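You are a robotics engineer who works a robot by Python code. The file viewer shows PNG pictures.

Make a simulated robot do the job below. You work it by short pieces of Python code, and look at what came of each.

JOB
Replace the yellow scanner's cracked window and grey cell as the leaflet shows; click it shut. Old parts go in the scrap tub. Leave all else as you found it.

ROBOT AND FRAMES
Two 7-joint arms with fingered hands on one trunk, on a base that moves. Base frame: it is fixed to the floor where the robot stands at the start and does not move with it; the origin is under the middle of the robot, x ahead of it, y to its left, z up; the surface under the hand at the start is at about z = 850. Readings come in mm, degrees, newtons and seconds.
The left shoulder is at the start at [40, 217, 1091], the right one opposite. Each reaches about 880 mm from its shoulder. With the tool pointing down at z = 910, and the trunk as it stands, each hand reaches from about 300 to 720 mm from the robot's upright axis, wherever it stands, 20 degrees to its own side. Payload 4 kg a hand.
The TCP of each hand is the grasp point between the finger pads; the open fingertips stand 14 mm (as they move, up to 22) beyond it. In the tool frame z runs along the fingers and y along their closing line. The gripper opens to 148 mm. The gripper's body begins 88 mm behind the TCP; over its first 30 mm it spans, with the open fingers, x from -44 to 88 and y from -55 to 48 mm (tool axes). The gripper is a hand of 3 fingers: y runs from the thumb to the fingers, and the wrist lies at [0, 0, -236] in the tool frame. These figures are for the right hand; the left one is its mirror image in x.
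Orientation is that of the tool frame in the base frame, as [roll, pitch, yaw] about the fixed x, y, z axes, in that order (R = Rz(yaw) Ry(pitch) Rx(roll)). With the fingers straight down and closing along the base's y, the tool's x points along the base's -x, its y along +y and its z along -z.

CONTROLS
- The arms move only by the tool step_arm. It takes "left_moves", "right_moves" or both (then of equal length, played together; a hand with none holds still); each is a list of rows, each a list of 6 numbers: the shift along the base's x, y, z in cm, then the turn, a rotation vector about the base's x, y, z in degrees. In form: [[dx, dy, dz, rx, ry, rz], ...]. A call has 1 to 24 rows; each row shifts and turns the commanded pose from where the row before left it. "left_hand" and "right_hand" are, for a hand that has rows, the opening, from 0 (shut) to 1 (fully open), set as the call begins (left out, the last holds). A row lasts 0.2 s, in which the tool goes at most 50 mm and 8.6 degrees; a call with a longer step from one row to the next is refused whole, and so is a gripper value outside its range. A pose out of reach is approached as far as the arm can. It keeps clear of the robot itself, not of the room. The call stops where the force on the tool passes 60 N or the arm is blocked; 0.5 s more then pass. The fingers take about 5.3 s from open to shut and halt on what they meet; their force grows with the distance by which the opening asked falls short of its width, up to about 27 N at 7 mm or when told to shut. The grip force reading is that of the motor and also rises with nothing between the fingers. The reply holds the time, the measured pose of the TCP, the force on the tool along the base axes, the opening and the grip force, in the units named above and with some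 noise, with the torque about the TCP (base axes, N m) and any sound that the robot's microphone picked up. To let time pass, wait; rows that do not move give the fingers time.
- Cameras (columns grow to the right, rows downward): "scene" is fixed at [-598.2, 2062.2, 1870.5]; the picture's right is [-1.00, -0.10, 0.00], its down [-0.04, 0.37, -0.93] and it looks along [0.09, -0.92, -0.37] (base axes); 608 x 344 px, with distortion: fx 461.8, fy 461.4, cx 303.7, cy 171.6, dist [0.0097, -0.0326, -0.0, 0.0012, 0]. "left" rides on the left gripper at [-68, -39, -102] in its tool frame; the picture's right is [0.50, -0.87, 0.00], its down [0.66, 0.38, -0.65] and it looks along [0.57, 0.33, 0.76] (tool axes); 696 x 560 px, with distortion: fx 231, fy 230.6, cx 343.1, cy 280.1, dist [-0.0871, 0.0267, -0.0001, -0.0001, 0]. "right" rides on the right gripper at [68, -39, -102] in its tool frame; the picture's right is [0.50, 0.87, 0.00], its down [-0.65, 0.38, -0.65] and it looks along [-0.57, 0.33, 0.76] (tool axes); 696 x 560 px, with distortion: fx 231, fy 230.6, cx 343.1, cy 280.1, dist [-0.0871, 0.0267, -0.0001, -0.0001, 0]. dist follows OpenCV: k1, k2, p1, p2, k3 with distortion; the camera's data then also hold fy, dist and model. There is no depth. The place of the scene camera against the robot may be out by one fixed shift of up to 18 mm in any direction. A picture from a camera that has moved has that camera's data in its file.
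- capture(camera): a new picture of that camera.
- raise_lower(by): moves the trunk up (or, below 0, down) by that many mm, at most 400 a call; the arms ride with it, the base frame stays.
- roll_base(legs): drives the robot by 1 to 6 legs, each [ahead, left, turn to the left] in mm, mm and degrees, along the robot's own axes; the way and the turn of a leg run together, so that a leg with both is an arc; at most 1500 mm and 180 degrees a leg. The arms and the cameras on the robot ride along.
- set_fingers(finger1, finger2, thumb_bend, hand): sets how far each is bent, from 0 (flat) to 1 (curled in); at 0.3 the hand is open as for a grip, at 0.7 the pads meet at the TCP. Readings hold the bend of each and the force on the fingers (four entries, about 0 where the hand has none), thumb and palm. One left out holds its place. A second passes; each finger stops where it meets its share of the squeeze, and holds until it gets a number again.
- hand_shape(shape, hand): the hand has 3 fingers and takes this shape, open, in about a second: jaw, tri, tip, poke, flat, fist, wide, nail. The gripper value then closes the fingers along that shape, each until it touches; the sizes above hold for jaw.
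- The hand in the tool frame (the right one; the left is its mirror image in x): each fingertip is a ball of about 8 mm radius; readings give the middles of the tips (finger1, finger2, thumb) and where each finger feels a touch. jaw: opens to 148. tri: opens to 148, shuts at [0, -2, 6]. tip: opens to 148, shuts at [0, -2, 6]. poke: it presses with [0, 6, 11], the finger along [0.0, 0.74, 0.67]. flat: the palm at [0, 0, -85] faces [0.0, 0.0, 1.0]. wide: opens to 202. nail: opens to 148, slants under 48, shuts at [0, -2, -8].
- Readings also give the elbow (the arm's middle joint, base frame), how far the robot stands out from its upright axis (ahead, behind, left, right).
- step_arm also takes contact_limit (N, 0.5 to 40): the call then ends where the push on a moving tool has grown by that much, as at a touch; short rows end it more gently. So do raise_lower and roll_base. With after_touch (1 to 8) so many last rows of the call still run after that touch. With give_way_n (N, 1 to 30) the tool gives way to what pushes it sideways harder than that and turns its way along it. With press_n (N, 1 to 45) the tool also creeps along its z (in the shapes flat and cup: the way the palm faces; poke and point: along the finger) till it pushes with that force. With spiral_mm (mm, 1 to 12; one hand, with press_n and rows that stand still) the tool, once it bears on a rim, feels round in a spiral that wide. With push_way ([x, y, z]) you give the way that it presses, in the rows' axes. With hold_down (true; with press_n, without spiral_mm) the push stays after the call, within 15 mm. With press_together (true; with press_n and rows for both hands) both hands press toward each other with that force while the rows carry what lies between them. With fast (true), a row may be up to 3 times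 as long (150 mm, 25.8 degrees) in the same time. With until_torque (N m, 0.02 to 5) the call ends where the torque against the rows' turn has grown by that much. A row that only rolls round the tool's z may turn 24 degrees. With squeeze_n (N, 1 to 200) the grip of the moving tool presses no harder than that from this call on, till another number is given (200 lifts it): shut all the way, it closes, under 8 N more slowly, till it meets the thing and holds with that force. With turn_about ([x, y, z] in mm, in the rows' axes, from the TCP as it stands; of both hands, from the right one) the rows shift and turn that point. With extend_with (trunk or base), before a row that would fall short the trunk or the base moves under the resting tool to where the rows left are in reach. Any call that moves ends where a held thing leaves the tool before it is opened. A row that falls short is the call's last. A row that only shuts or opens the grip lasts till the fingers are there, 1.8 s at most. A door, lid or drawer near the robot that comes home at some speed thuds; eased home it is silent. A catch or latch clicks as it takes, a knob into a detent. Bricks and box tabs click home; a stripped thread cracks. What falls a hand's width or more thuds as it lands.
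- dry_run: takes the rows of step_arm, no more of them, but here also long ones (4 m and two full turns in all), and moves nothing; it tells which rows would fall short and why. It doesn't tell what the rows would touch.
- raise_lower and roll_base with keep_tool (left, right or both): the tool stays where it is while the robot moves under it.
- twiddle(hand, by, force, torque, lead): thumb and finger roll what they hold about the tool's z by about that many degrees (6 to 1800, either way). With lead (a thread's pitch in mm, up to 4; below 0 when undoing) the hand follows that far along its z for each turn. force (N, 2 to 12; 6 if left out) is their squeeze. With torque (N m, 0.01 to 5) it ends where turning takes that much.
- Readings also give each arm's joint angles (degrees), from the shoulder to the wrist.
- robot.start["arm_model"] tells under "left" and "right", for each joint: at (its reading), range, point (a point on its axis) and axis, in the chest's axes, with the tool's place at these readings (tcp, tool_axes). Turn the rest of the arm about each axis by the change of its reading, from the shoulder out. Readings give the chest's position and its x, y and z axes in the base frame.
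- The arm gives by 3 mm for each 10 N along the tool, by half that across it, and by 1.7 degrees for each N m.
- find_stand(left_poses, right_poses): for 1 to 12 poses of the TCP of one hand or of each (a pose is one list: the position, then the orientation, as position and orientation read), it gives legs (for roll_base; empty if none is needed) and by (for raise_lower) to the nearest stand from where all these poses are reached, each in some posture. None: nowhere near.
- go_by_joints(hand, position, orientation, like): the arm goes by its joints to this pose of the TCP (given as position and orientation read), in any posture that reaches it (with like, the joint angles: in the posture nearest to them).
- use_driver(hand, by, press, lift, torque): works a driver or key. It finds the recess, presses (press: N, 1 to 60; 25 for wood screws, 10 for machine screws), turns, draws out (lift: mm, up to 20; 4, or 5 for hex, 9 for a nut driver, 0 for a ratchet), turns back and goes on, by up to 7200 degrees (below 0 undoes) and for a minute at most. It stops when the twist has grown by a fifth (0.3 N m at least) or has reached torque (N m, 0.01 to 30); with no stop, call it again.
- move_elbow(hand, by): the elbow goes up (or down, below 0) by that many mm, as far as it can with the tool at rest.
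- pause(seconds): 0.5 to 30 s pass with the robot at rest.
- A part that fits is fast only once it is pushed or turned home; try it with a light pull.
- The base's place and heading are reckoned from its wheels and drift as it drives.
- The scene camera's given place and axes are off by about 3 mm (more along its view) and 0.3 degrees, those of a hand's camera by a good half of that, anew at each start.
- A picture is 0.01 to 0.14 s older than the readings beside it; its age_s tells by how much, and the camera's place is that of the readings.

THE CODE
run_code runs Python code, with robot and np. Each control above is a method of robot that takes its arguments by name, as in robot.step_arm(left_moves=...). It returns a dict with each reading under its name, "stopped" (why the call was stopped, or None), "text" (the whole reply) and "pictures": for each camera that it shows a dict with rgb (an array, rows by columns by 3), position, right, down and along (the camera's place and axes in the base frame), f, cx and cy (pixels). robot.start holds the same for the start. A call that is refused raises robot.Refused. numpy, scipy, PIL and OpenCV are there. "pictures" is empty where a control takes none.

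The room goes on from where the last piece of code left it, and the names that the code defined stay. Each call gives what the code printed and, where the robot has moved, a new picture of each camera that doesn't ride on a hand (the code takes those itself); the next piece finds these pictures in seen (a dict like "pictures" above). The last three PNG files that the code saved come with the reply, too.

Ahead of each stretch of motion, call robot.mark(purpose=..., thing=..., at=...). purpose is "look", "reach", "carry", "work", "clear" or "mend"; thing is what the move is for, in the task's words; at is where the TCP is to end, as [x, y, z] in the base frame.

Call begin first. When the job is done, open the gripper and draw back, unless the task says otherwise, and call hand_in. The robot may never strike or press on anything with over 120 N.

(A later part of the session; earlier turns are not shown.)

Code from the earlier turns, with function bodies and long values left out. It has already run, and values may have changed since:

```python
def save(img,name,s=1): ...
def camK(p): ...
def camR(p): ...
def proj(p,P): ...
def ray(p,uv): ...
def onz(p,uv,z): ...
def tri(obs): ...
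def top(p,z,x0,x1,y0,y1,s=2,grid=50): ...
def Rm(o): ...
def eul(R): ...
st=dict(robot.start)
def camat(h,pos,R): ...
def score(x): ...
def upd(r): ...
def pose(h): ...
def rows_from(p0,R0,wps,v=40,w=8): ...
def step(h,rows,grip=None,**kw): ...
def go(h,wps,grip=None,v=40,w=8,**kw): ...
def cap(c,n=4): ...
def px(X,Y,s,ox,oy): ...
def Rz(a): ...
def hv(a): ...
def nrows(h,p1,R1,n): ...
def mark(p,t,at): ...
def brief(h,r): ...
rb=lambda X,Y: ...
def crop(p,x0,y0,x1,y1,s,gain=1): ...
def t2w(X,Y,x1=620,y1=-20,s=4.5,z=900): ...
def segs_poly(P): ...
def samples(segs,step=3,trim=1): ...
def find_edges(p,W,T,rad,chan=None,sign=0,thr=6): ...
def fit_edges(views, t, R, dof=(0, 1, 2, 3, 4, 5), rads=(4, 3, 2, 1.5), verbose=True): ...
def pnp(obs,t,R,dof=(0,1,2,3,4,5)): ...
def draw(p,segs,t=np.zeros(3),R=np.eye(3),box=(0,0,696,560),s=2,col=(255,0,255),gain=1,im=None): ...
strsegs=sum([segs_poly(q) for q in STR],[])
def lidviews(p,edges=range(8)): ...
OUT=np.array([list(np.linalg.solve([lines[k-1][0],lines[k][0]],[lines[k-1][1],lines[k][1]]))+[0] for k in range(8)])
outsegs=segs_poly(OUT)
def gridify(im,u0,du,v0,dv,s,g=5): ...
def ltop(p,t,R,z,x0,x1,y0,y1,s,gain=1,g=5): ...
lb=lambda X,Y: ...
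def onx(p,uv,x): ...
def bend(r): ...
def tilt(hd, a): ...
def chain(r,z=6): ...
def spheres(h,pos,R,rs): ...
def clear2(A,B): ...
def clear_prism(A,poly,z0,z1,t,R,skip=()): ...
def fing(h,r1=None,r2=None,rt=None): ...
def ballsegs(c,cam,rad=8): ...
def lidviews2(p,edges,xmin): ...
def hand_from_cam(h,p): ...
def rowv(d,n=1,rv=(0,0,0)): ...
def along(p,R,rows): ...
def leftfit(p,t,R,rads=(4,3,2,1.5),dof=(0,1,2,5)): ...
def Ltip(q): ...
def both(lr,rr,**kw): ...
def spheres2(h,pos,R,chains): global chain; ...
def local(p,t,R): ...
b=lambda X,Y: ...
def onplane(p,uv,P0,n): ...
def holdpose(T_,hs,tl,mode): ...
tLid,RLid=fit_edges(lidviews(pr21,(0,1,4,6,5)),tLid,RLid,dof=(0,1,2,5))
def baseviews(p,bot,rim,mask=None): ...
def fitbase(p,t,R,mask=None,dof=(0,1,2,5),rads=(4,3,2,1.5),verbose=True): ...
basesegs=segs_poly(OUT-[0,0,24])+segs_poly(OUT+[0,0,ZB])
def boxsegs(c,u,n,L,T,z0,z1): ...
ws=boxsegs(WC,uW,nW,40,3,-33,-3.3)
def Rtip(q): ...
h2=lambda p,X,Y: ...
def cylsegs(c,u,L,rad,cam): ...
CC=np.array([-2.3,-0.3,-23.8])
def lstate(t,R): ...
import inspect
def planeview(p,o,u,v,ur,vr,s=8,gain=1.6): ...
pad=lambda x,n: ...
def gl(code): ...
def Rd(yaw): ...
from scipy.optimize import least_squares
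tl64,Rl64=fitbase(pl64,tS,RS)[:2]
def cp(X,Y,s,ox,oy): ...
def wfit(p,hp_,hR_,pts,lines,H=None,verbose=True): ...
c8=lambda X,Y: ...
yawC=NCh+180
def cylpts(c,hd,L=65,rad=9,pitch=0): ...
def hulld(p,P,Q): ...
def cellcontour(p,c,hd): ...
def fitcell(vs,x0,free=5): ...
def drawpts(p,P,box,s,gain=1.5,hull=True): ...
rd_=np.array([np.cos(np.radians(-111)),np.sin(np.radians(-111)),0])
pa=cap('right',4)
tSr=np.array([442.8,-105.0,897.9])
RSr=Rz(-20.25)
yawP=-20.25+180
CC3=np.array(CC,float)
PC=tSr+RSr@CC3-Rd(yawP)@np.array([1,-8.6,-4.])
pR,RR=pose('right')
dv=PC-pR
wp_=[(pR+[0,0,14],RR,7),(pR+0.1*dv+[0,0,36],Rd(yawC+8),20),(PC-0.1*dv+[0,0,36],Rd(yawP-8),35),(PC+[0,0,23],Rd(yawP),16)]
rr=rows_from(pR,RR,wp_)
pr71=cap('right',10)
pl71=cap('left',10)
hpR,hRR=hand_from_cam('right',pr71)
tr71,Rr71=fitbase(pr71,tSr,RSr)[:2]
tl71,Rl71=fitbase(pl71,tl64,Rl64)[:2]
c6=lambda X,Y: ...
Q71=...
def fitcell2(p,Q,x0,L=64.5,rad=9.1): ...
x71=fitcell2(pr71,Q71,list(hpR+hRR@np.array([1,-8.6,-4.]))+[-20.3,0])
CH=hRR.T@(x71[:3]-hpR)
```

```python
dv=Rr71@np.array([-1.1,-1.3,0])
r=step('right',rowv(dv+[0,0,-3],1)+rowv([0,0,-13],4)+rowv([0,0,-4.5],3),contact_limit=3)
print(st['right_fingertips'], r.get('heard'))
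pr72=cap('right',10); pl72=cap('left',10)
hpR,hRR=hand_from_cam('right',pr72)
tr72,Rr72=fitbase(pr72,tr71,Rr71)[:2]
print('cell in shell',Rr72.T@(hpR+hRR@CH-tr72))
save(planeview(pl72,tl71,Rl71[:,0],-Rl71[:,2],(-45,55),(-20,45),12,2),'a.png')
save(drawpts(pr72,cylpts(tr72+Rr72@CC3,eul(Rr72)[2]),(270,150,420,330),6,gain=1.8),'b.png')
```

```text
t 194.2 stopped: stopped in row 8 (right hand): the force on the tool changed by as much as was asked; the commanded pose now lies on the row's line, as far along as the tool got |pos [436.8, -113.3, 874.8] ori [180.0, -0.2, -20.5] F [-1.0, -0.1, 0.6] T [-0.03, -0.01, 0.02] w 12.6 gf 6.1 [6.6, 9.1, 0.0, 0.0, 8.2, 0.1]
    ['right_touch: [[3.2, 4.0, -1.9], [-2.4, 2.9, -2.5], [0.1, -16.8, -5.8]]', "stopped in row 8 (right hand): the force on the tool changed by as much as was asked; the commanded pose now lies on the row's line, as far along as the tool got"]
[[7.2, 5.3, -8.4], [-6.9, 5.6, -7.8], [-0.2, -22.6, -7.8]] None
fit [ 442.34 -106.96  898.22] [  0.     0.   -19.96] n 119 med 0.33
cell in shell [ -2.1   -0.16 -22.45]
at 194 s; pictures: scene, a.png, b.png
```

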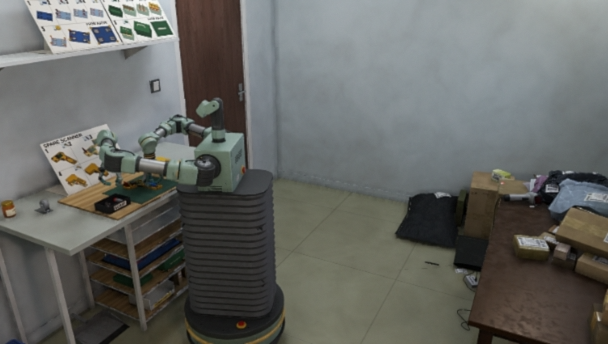

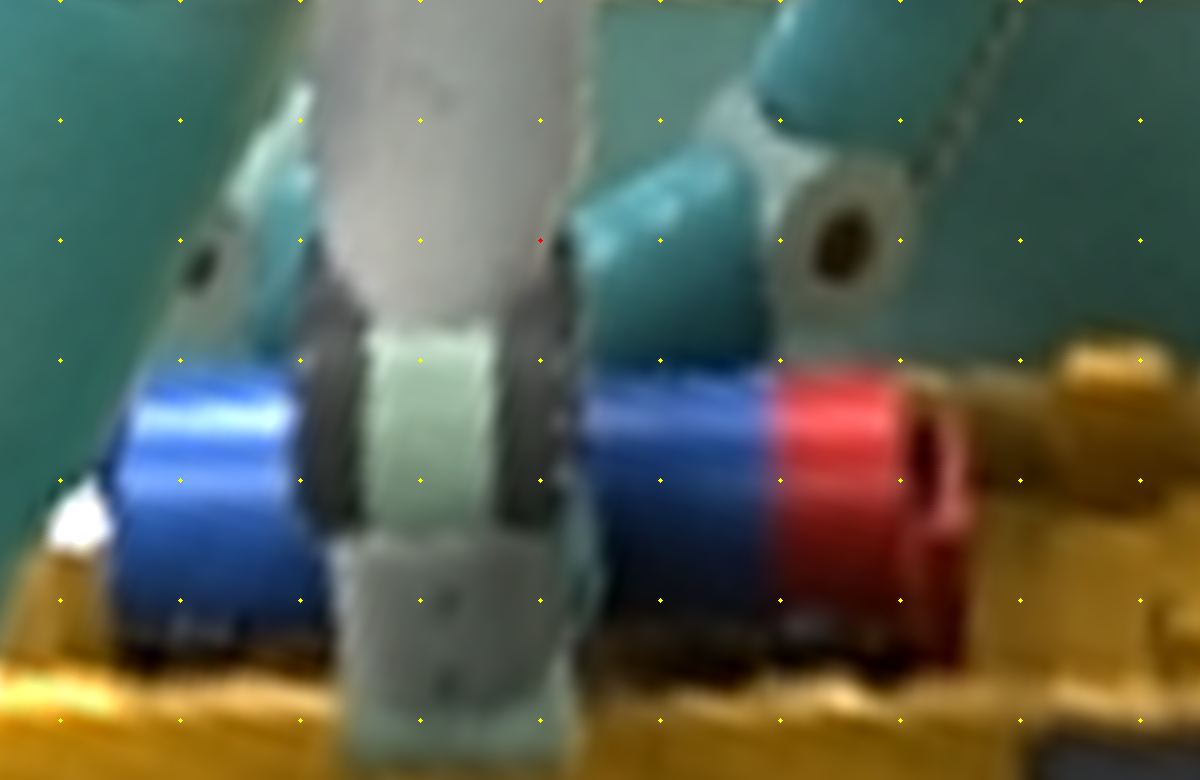

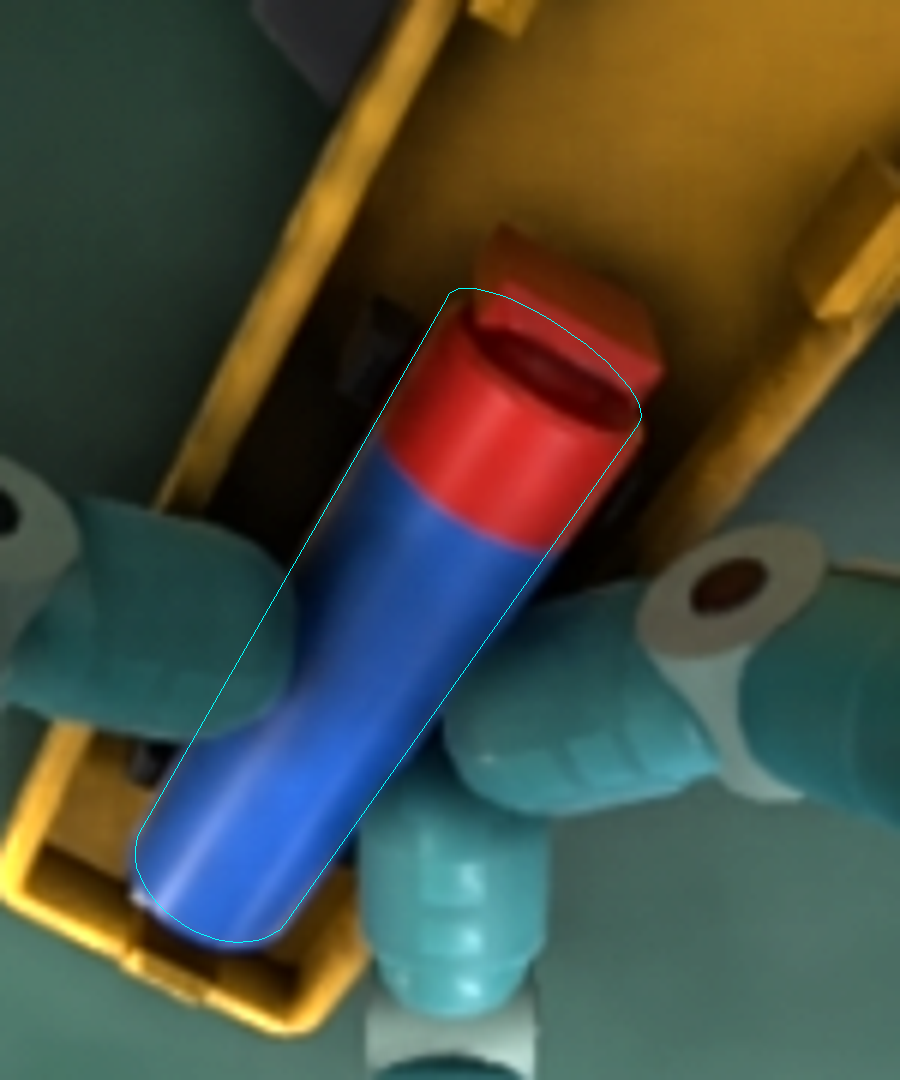

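```python
pR,RR=pose('right')
mark('clear','blue cell',list(pR+[0,0,30]))
r=step('right',rowv([0,0,0.8],1)+[[0,0,0,0,0,0]]*2,grip=35/148)
print(st['right_fingertips'], st['right_finger forces'], r.get('heard'))
if max(st['right_finger forces'])<2.5:
    r=step('right',rowv([0,0,8],1)+rowv([0,0,26],2))
pr73=cap('right',10); pl73=cap('left',10)
tr73,Rr73=fitbase(pr73,tr72,Rr72)[:2]
tl73,Rl73=fitbase(pl73,tl71,Rl71)[:2]
save(planeview(pl73,tl73,Rl73[:,0],-Rl73[:,2],(-45,55),(-20,45),12,2),'a.png')
save(drawpts(pr73,cylpts(tr73+Rr73@CC3,eul(Rr73)[2]),(270,150,420,330),6,gain=1.8),'b.png')
save(np.clip(pr73['rgb']*1.6,0,255).astype(np.uint8),'c.png',1.5)
```

```text
t 195.6 stopped: None |pos [436.2, -113.4, 876.2] ori [-179.9, -0.3, -20.5] F [-0.2, -0.4, 0.8] T [0.02, -0.03, 0.0] w 34.6 gf 0.0 [0.1, 0.0, 0.0, 0.1, 0.0, 0.0]
    ['left_mean force: [0.43, -0.1, -0.22]', 'right_mean force: [0.25, -0.43, 0.3]']
[[22.3, 13.2, -7.9], [-22.5, 13.1, -7.4], [-0.7, -25.9, -8.4]] [0.1, 0.0, 0.0, 0.1, 0.0, 0.0] None
t 196.7 stopped: None |pos [436.0, -113.0, 911.2] ori [-179.9, -0.3, -20.5] F [-0.2, -0.5, -0.2] T [0.01, 0.0, -0.03] w 34.6 gf 0.1 [0.1, 0.0, 0.0, 0.0, 0.0, 0.0]
fit [ 442.66 -105.54  897.75] [  0.     0.   -19.94] n 161 med 0.23
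fit [ 443.2  -105.02  898.51] [  0.     0.   -20.06] n 189 med 0.24
at 197 s; pictures: scene, a.png, b.png, c.png
```

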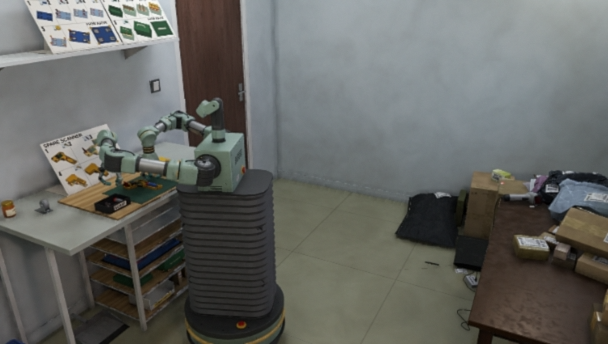

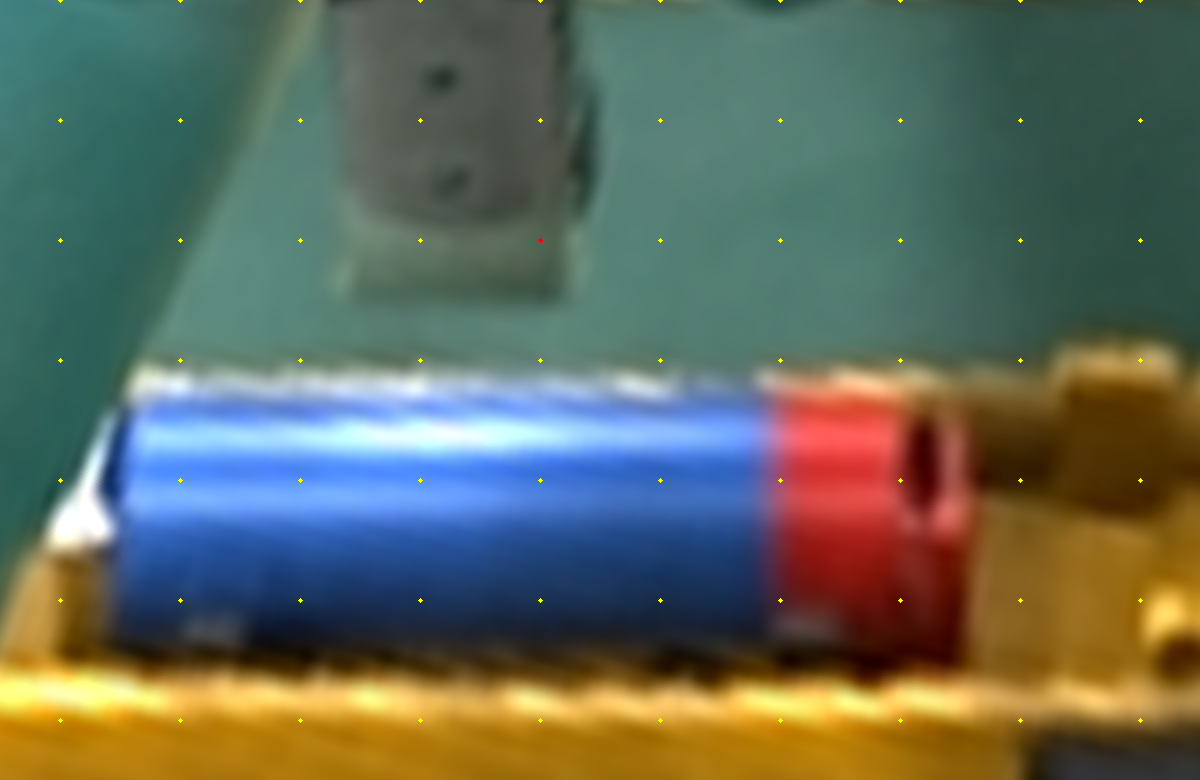

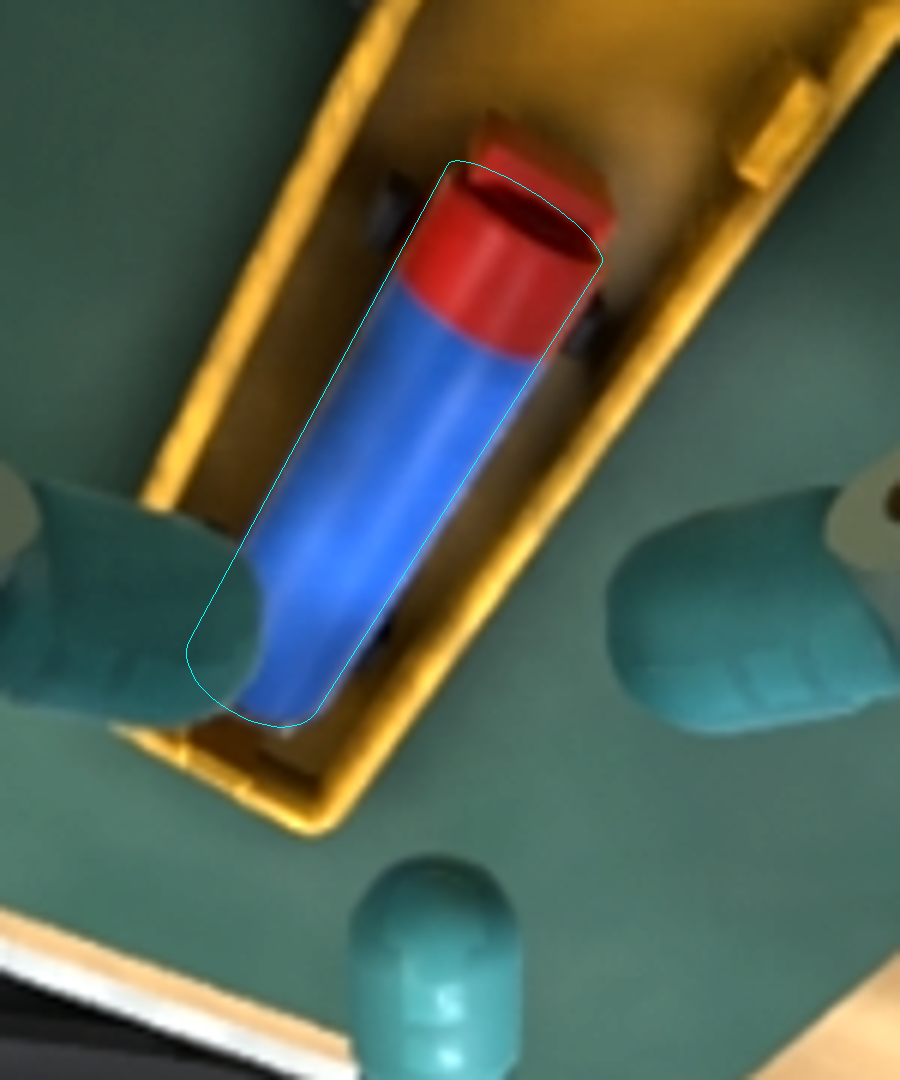

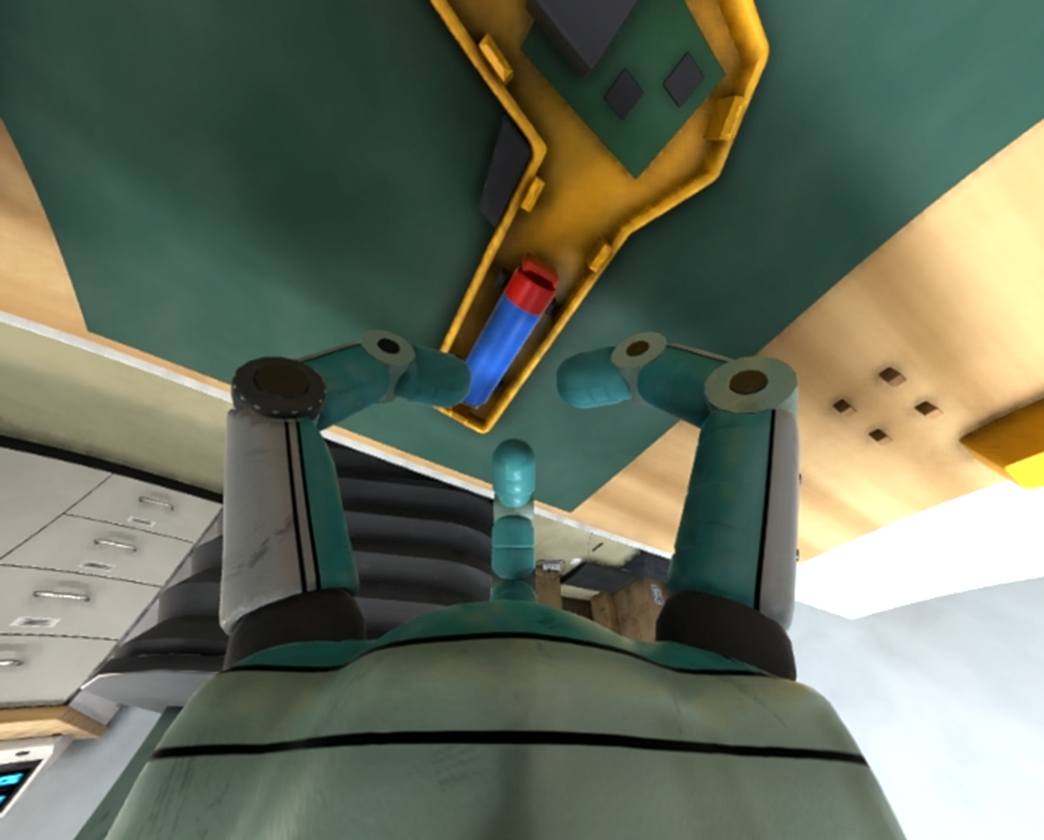

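```python
print(tLid, eul(RLid))
yL=eul(RLid)[2]
GL2=np.array([18,-14.3,-4.])
PG=np.array(tLid)+Rz(yL)@GL2
pR,RR=pose('right'); dv=PG-pR; dv[2]=0
wp_=[(pR+0.12*dv+[0,0,14],Rd(159.5-14),30),(PG+[0,0,42],Rd(yL+60),30)]
rr=rows_from(pR,RR,wp_); print(len(rr), robot.dry_run(right_moves=pad(rr,len(rr)))['text'])
mark('reach','top shell',list(PG))
k_=6
r=step('right',pad(rr[:k_],k_))
pr74=cap('right',8)
r=step('right',pad(rr[k_:],len(rr)-k_))
r=robot.hand_shape(shape='jaw',hand='right'); upd(r); print(r['stopped'], r['right_fingertips'])
pr75=cap('right',10)
save(np.clip(pr74['rgb']*1.5,0,255).astype(np.uint8),'a.png',1.5); save(pr75['rgb'],'b.png',1.5)
```

```text
[ 459.82 -442.94  882.23] [  0.     0.   -14.83]
15 every row is in reach
right fingertips at the last pose, as now bent (base frame): [[448.0, -469.0, 928.0], [479.0, -438.0, 928.0], [491.0, -481.0, 928.0]]
t 199.0 stopped: None |pos [451.0, -250.7, 922.0] ori [180.0, 0.5, -65.1] F [0.3, -1.1, -0.1] T [0.0, -0.01, 0.0] w 34.6 gf 0.0 [0.0, 0.0, 0.0, 0.0, 0.0, 0.1]
t 201.7 stopped: None |pos [471.2, -461.8, 919.8] ori [179.9, 0.4, -134.8] F [0.1, -0.3, 0.0] T [0.03, -0.01, 0.0] w 34.6 gf 0.1 [0.0, 0.1, 0.0, 0.0, 0.1, 0.0]
None [[68.8, 40.2, 6.0], [-70.1, 39.8, 6.2], [-0.6, -80.5, 5.7]]
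at 203 s; pictures: scene, a.png, b.png
```

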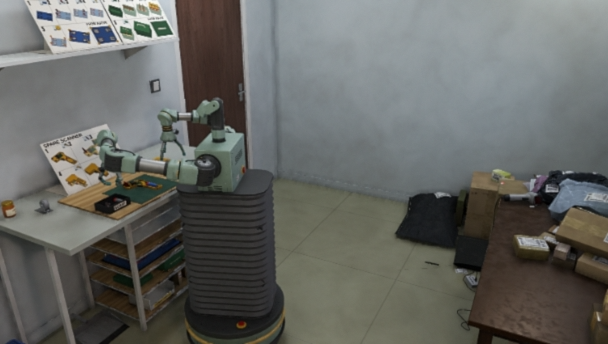

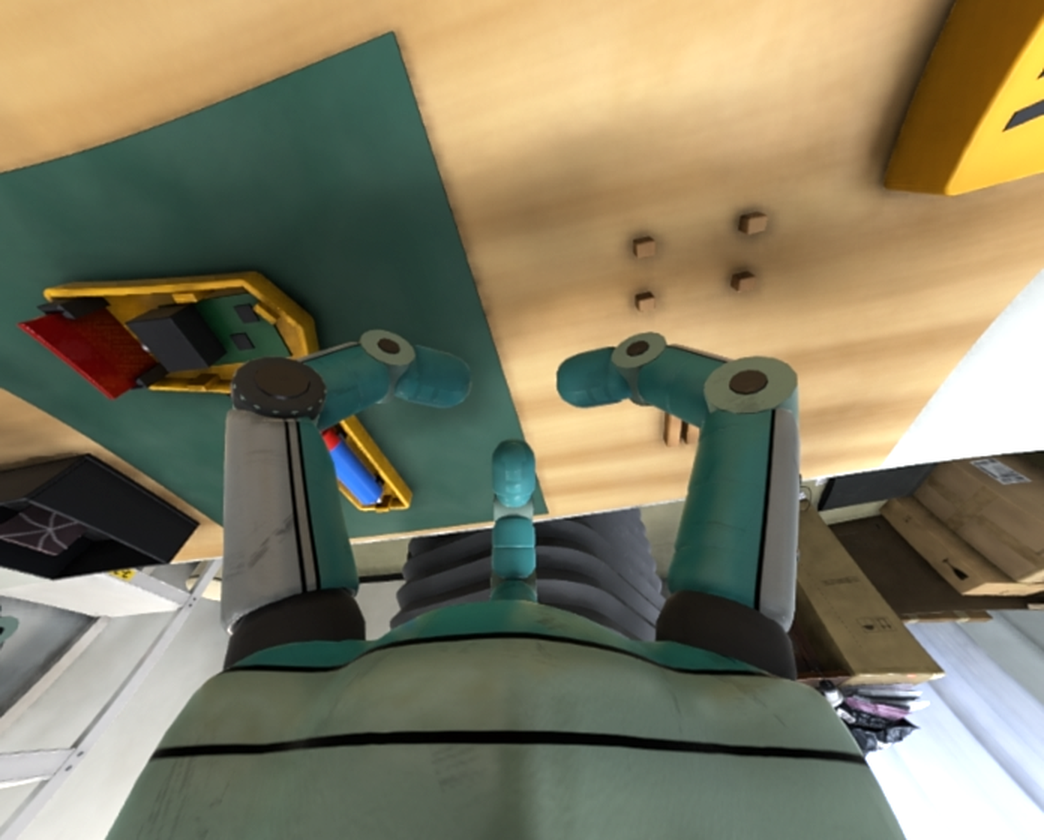

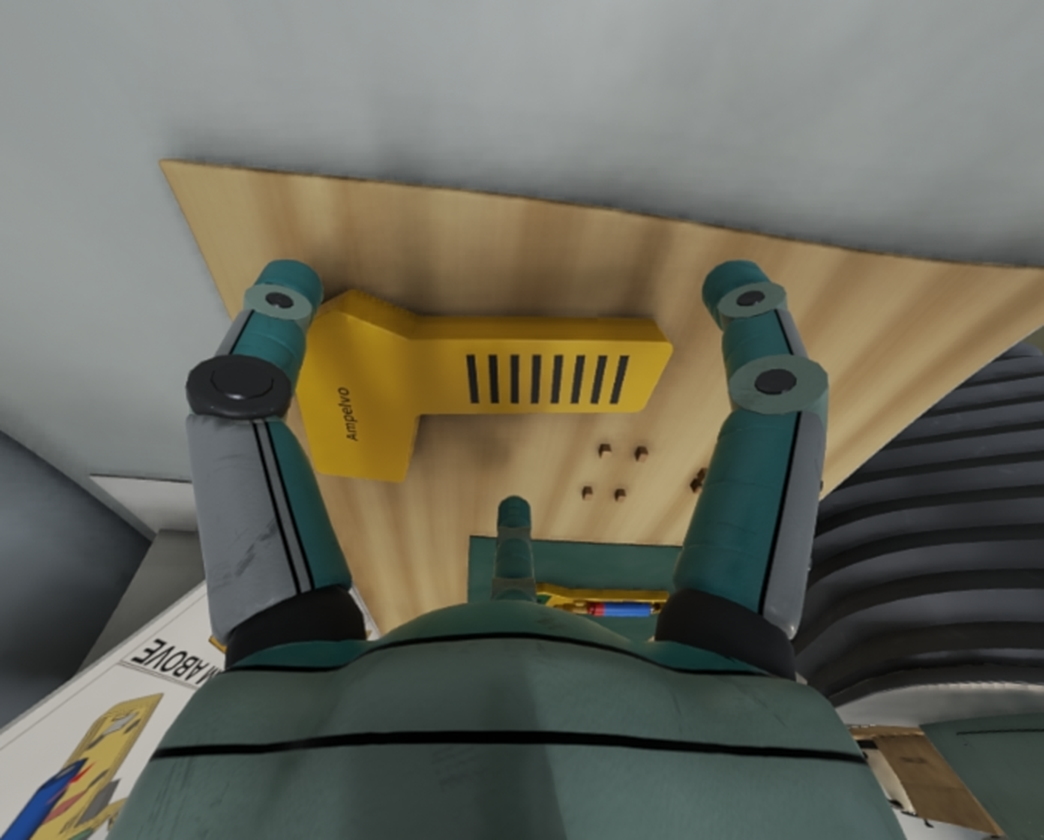

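```python
t74,R74=fitbase(pr74,tr73,Rr73)[:2]
save(np.hstack([draw(pr74,ws,t74,R74,box=(5,175,135,280),s=6,gain=2.4,col=(0,255,255)),crop(pr74,5,175,135,280,6,gain=2.8)]),'a.png')
print(np.round(np.array(OUT),1))
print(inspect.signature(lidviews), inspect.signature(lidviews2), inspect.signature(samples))
t75,R75=fit_edges(lidviews(pr75),np.array(tLid),RLid,dof=(0,1,2,5))[:2]
save(draw(pr75,list(outsegs)+list(strsegs),t75,R75,box=(180,170,470,340),s=5),'b.png')
hpR,hRR=hand_from_cam('right',pr75); print(R75.T@(hpR-t75), eul(R75.T@hRR))
```

```text
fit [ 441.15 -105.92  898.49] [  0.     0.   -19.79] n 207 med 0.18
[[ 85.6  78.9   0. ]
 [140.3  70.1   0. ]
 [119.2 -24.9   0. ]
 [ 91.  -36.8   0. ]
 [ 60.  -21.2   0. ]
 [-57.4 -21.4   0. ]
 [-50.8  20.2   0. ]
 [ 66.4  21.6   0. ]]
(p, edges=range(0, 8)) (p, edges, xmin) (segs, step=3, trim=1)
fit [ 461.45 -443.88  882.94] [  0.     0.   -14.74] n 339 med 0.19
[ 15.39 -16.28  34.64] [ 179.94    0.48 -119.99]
at 203 s; pictures: a.png, b.png
```

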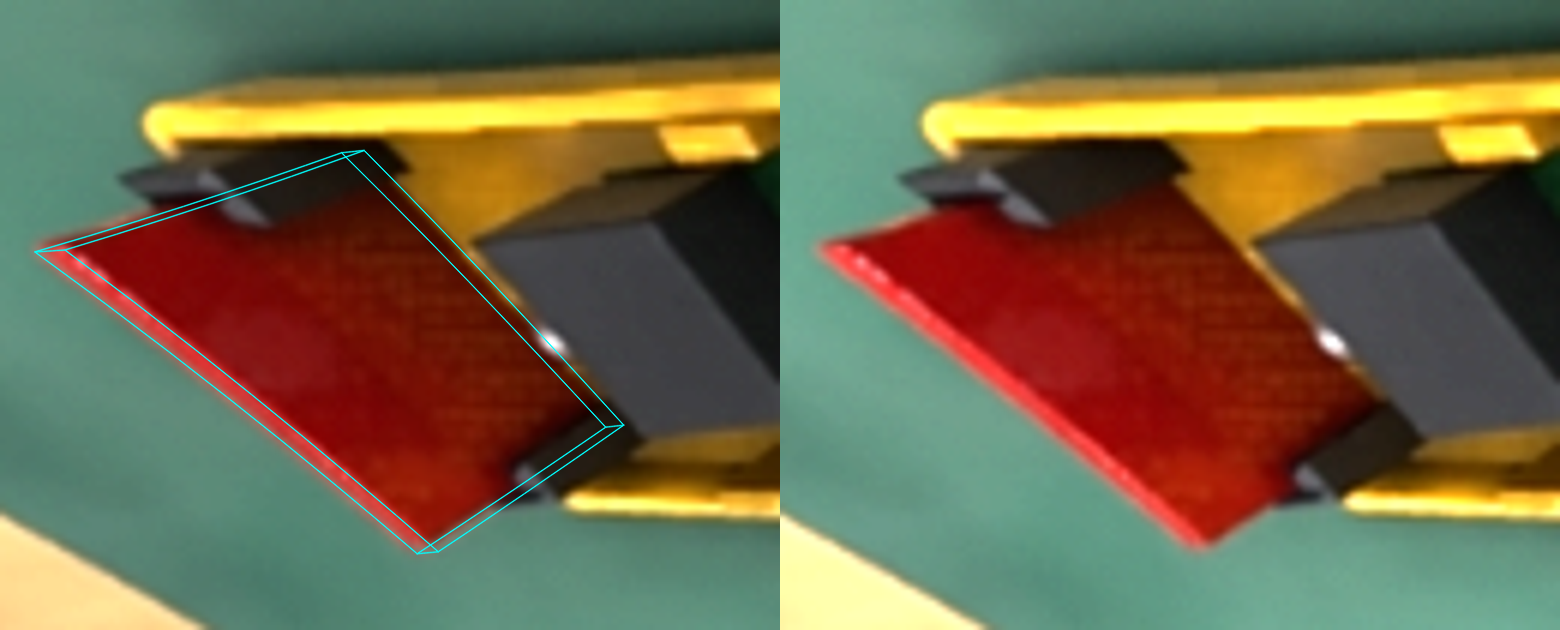

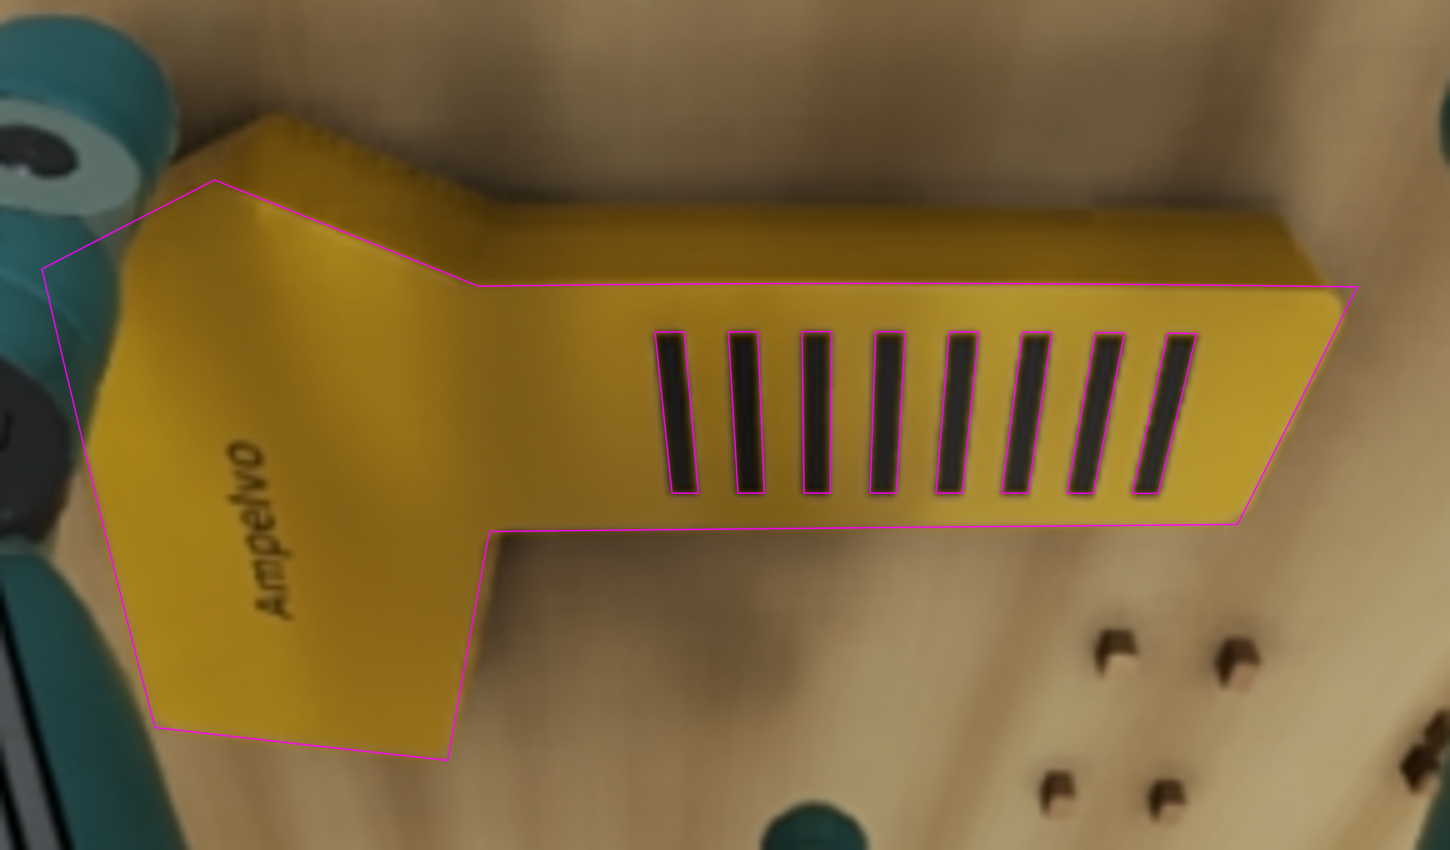

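```python
dv=R75@np.array([-0.5,2.0,0])
r=step('right',rowv(dv+[0,0,-30],4)+rowv([0,0,-9],3),grip=(50-8)/74,squeeze_n=200)
print(st['right_fingertips'], st['right_finger forces'])
if max(st['right_finger forces'])<2:
    r=fing('right',25,33,25)
pr76=cap('right',10)
t76,R76=fit_edges(lidviews(pr76),t75,R75,dof=(0,1,2,5),rads=(6,4,3,2,1.5))[:2]
save(draw(pr76,list(outsegs)+list(strsegs),t76,R76,box=(110,170,530,420),s=3),'b.png')
hpR,hRR=hand_from_cam('right',pr76); print(R76.T@(hpR-t76), eul(R76.T@hRR))
```

```text
t 204.6 stopped: None |pos [471.8, -461.0, 879.2] ori [179.8, 0.4, -134.8] F [0.3, 0.7, 0.0] T [0.01, -0.01, -0.02] w 84.0 gf 0.0 [0.0, 0.0, 0.0, 0.0, 0.0, 0.1]
[[42.8, 25.1, 6.0], [-43.0, 24.5, 6.0], [0.5, -50.2, 5.7]] [0.0, 0.0, 0.0, 0.0, 0.0, 0.1]
t 206.0 stopped: None |pos [470.9, -460.8, 880.4] ori [179.7, 0.7, -134.6] F [-1.1, -0.2, 3.0] T [0.16, -0.01, 0.12] w 18.1 gf 12.8 [4.1, 13.0, 0.0, 0.0, 9.0, 0.0]
    ['left_mean force: [0.02, -0.05, 0.04]', 'right_mean force: [-0.14, 0.14, 0.66]', 'right_touch: [[11.3, 11.7, 3.3], [-32.7, 20.1, 6.9], [-4.7, -17.2, 3.0]]']
   tips [[17.1, 7.4, 4.0], [-36.7, 22.0, 7.3], [-0.3, -19.5, 3.6]] [0.65, 0.51, 0.61]
fit [ 465.76 -441.12  879.25] [  0.     0.   -12.91] n 71 med 0.85
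[ 11.36 -16.94   0.26] [ 179.84    0.62 -121.59]
at 206 s; pictures: scene, b.png
```

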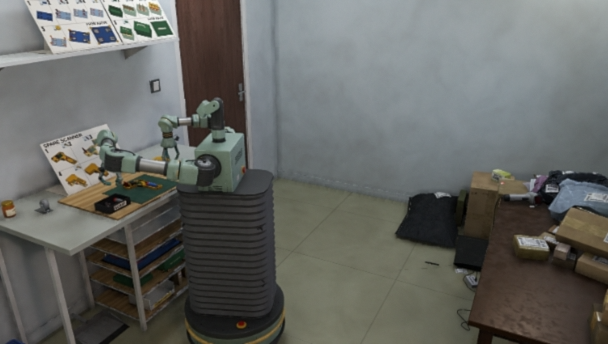

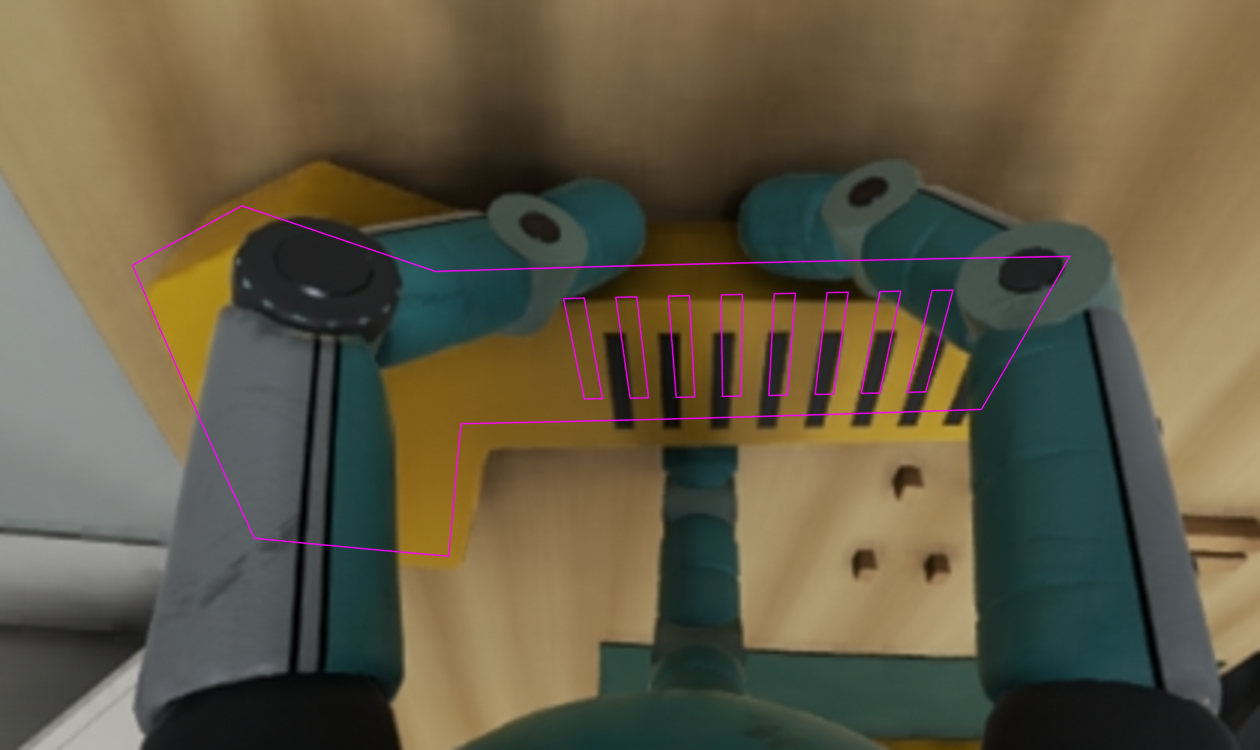

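```python
t76,R76=fit_edges(lidviews(pr76),t75+R75@np.array([-6,7,0]),R75,dof=(0,1,2,5),rads=(4,3,2,1.5))[:2]
print(R76.T@(hpR-t76), eul(R76.T@hRR))
tH0=hRR.T@(t76-hpR); RH0=hRR.T@R76
mark('carry','top shell',list(tr73+Rr73@(R76.T@(hpR-t76))))
r=step('right',rowv([0,0,8],1)+rowv([0,6,40],3))
print(st['right_fingertips'])
pr77=cap('right',10)
hpR,hRR=hand_from_cam('right',pr77)
t77,R77=fit_edges(lidviews(pr77),hpR+hRR@tH0,hRR@RH0,rads=(4,3,2,1.5))[:2]
print(R77.T@(hpR-t77), eul(R77.T@hRR))
save(draw(pr77,list(outsegs)+list(strsegs),t77,R77,box=(110,170,530,420),s=3,gain=1.4),'b.png')
```

```text
fit [ 459.11 -435.1   885.19] [  0.     0.   -15.06] n 218 med 0.39
[ 19.97 -20.58  -5.68] [ 179.84    0.62 -119.44]
t 207.3 stopped: None |pos [472.8, -454.2, 927.8] ori [179.8, 0.4, -134.7] F [-1.1, 0.1, -0.8] T [-0.02, 0.01, 0.01] w 18.1 gf 13.8 [2.0, 13.8, 0.1, 0.1, 11.6, 0.1]
    ['right_touch: [[8.7, 13.4, 4.0], [-36.1, 18.0, 7.0], [-5.0, -16.5, 2.7]]']
[[15.0, 11.1, 3.5], [-40.4, 19.4, 7.2], [-0.3, -19.5, 3.6]]
fit [ 461.61 -427.87  932.47] [ -4.79  -0.48 -20.18] n 222 med 0.15
[ 20.19 -20.93  -8.28] [ 177.48    4.42 -114.62]
at 207 s; pictures: scene, b.png
```

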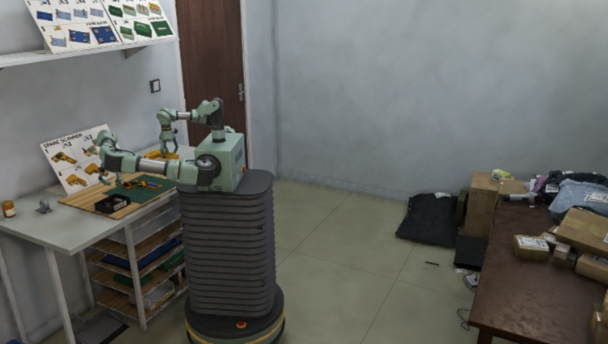

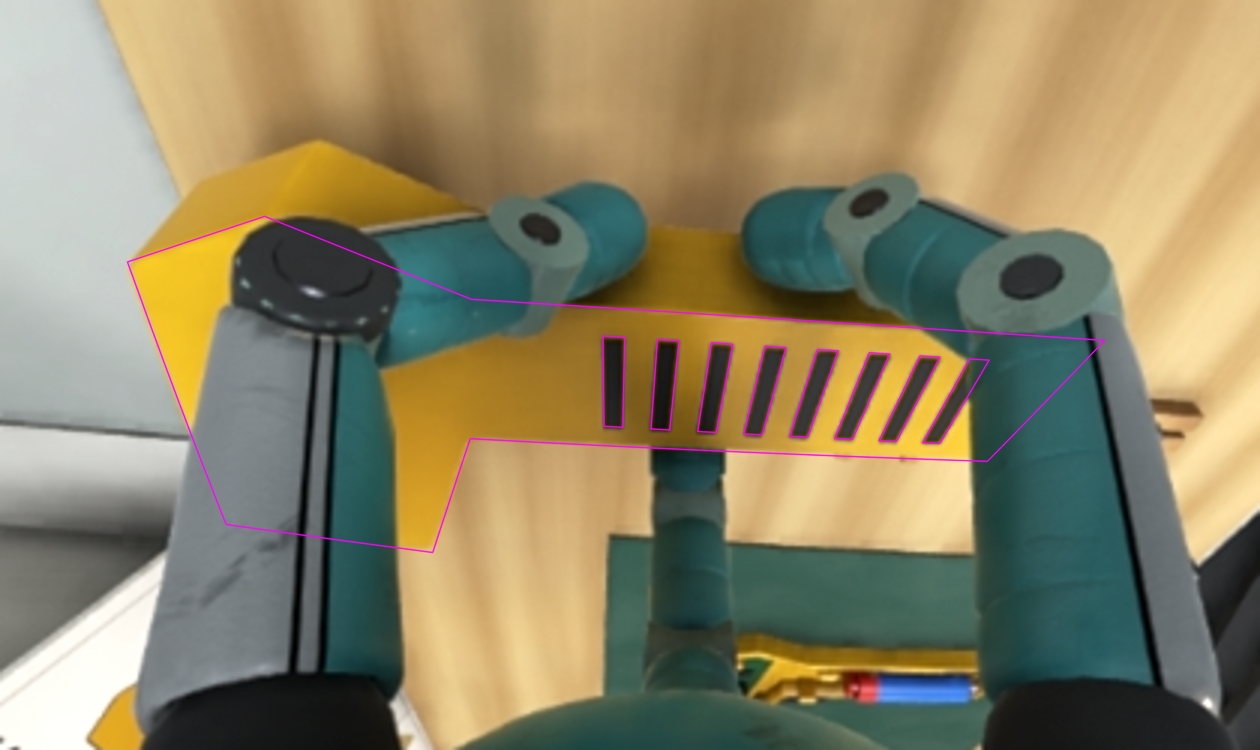

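```python
tH=hRR.T@(t77-hpR); RH=hRR.T@R77
tSr=np.array([442.3,-105.6,898.1]); RSr=Rz(-19.95)
RT=RSr@RH.T; PT=tSr-RT@tH
pR,RR=hpR,hRR; dv=PT-pR; dv[2]=0
wp_=[(pR+0.06*dv+[0,0,6],RR,20),(PT-0.07*dv+[0,0,45],RT,38),(PT+[0,0,34],RT,14)]
rr=rows_from(pR,RR,wp_); print(PT, eul(RT), len(rr), robot.dry_run(right_moves=pad(rr,len(rr)))['text'])
mark('carry','top shell',list(PT))
r=step('right',pad(rr,len(rr)))
print(st['right_fingertips'])
pr78=cap('right',10); pl78=cap('left',10)
hpR,hRR=hand_from_cam('right',pr78)
t78,R78=fit_edges(lidviews(pr78),hpR+hRR@tH,hRR@RH,rads=(4,3,2,1.5))[:2]
print(R78.T@(hpR-t78), eul(R78.T@hRR))
bx=(110,150,530,420)
im=draw(pr78,list(outsegs)+list(strsegs),t78,R78,box=bx,s=3,gain=1.4)
im=draw(pr78,basesegs,tSr,RSr,box=bx,s=3,im=im,col=(0,255,255))
save(im,'a.png'); save(crop(pr78,*bx,3,gain=1.8),'b.png')
bx=(220,295,400,415)
im=draw(pl78,list(outsegs)+list(strsegs),t78,R78,box=bx,s=7,gain=1.6)
im=draw(pl78,basesegs,tSr,RSr,box=bx,s=7,im=im,col=(0,255,255))
save(im,'c.png')
```

```text
[ 454.14 -132.16  889.82] [ 177.48    4.42 -134.57] 12 every row is in reach
right fingertips at the last pose, as now bent (base frame): [[436.0, -135.0, 921.0], [467.0, -89.0, 923.0], [468.0, -145.0, 922.0]]
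t 210.8 stopped: None |pos [454.6, -132.4, 925.8] ori [177.5, 4.4, -134.8] F [0.6, 0.2, -1.2] T [-0.03, -0.01, -0.01] w 18.1 gf 13.6 [2.0, 13.6, 0.0, 0.0, 11.5, 0.0]
    ['right_touch: [[9.0, 13.3, 3.7], [-35.6, 17.5, 6.7], [-5.0, -17.1, 2.7]]']
[[15.5, 10.7, 3.0], [-40.4, 19.4, 7.2], [0.5, -19.3, 3.2]]
fit [ 442.74 -105.9   931.8 ] [ -0.53   0.05 -20.12] n 250 med 0.14
[ 20.14 -20.79  -8.55] [ 177.34    4.91 -114.64]
at 211 s; pictures: scene, a.png, b.png, c.png
```

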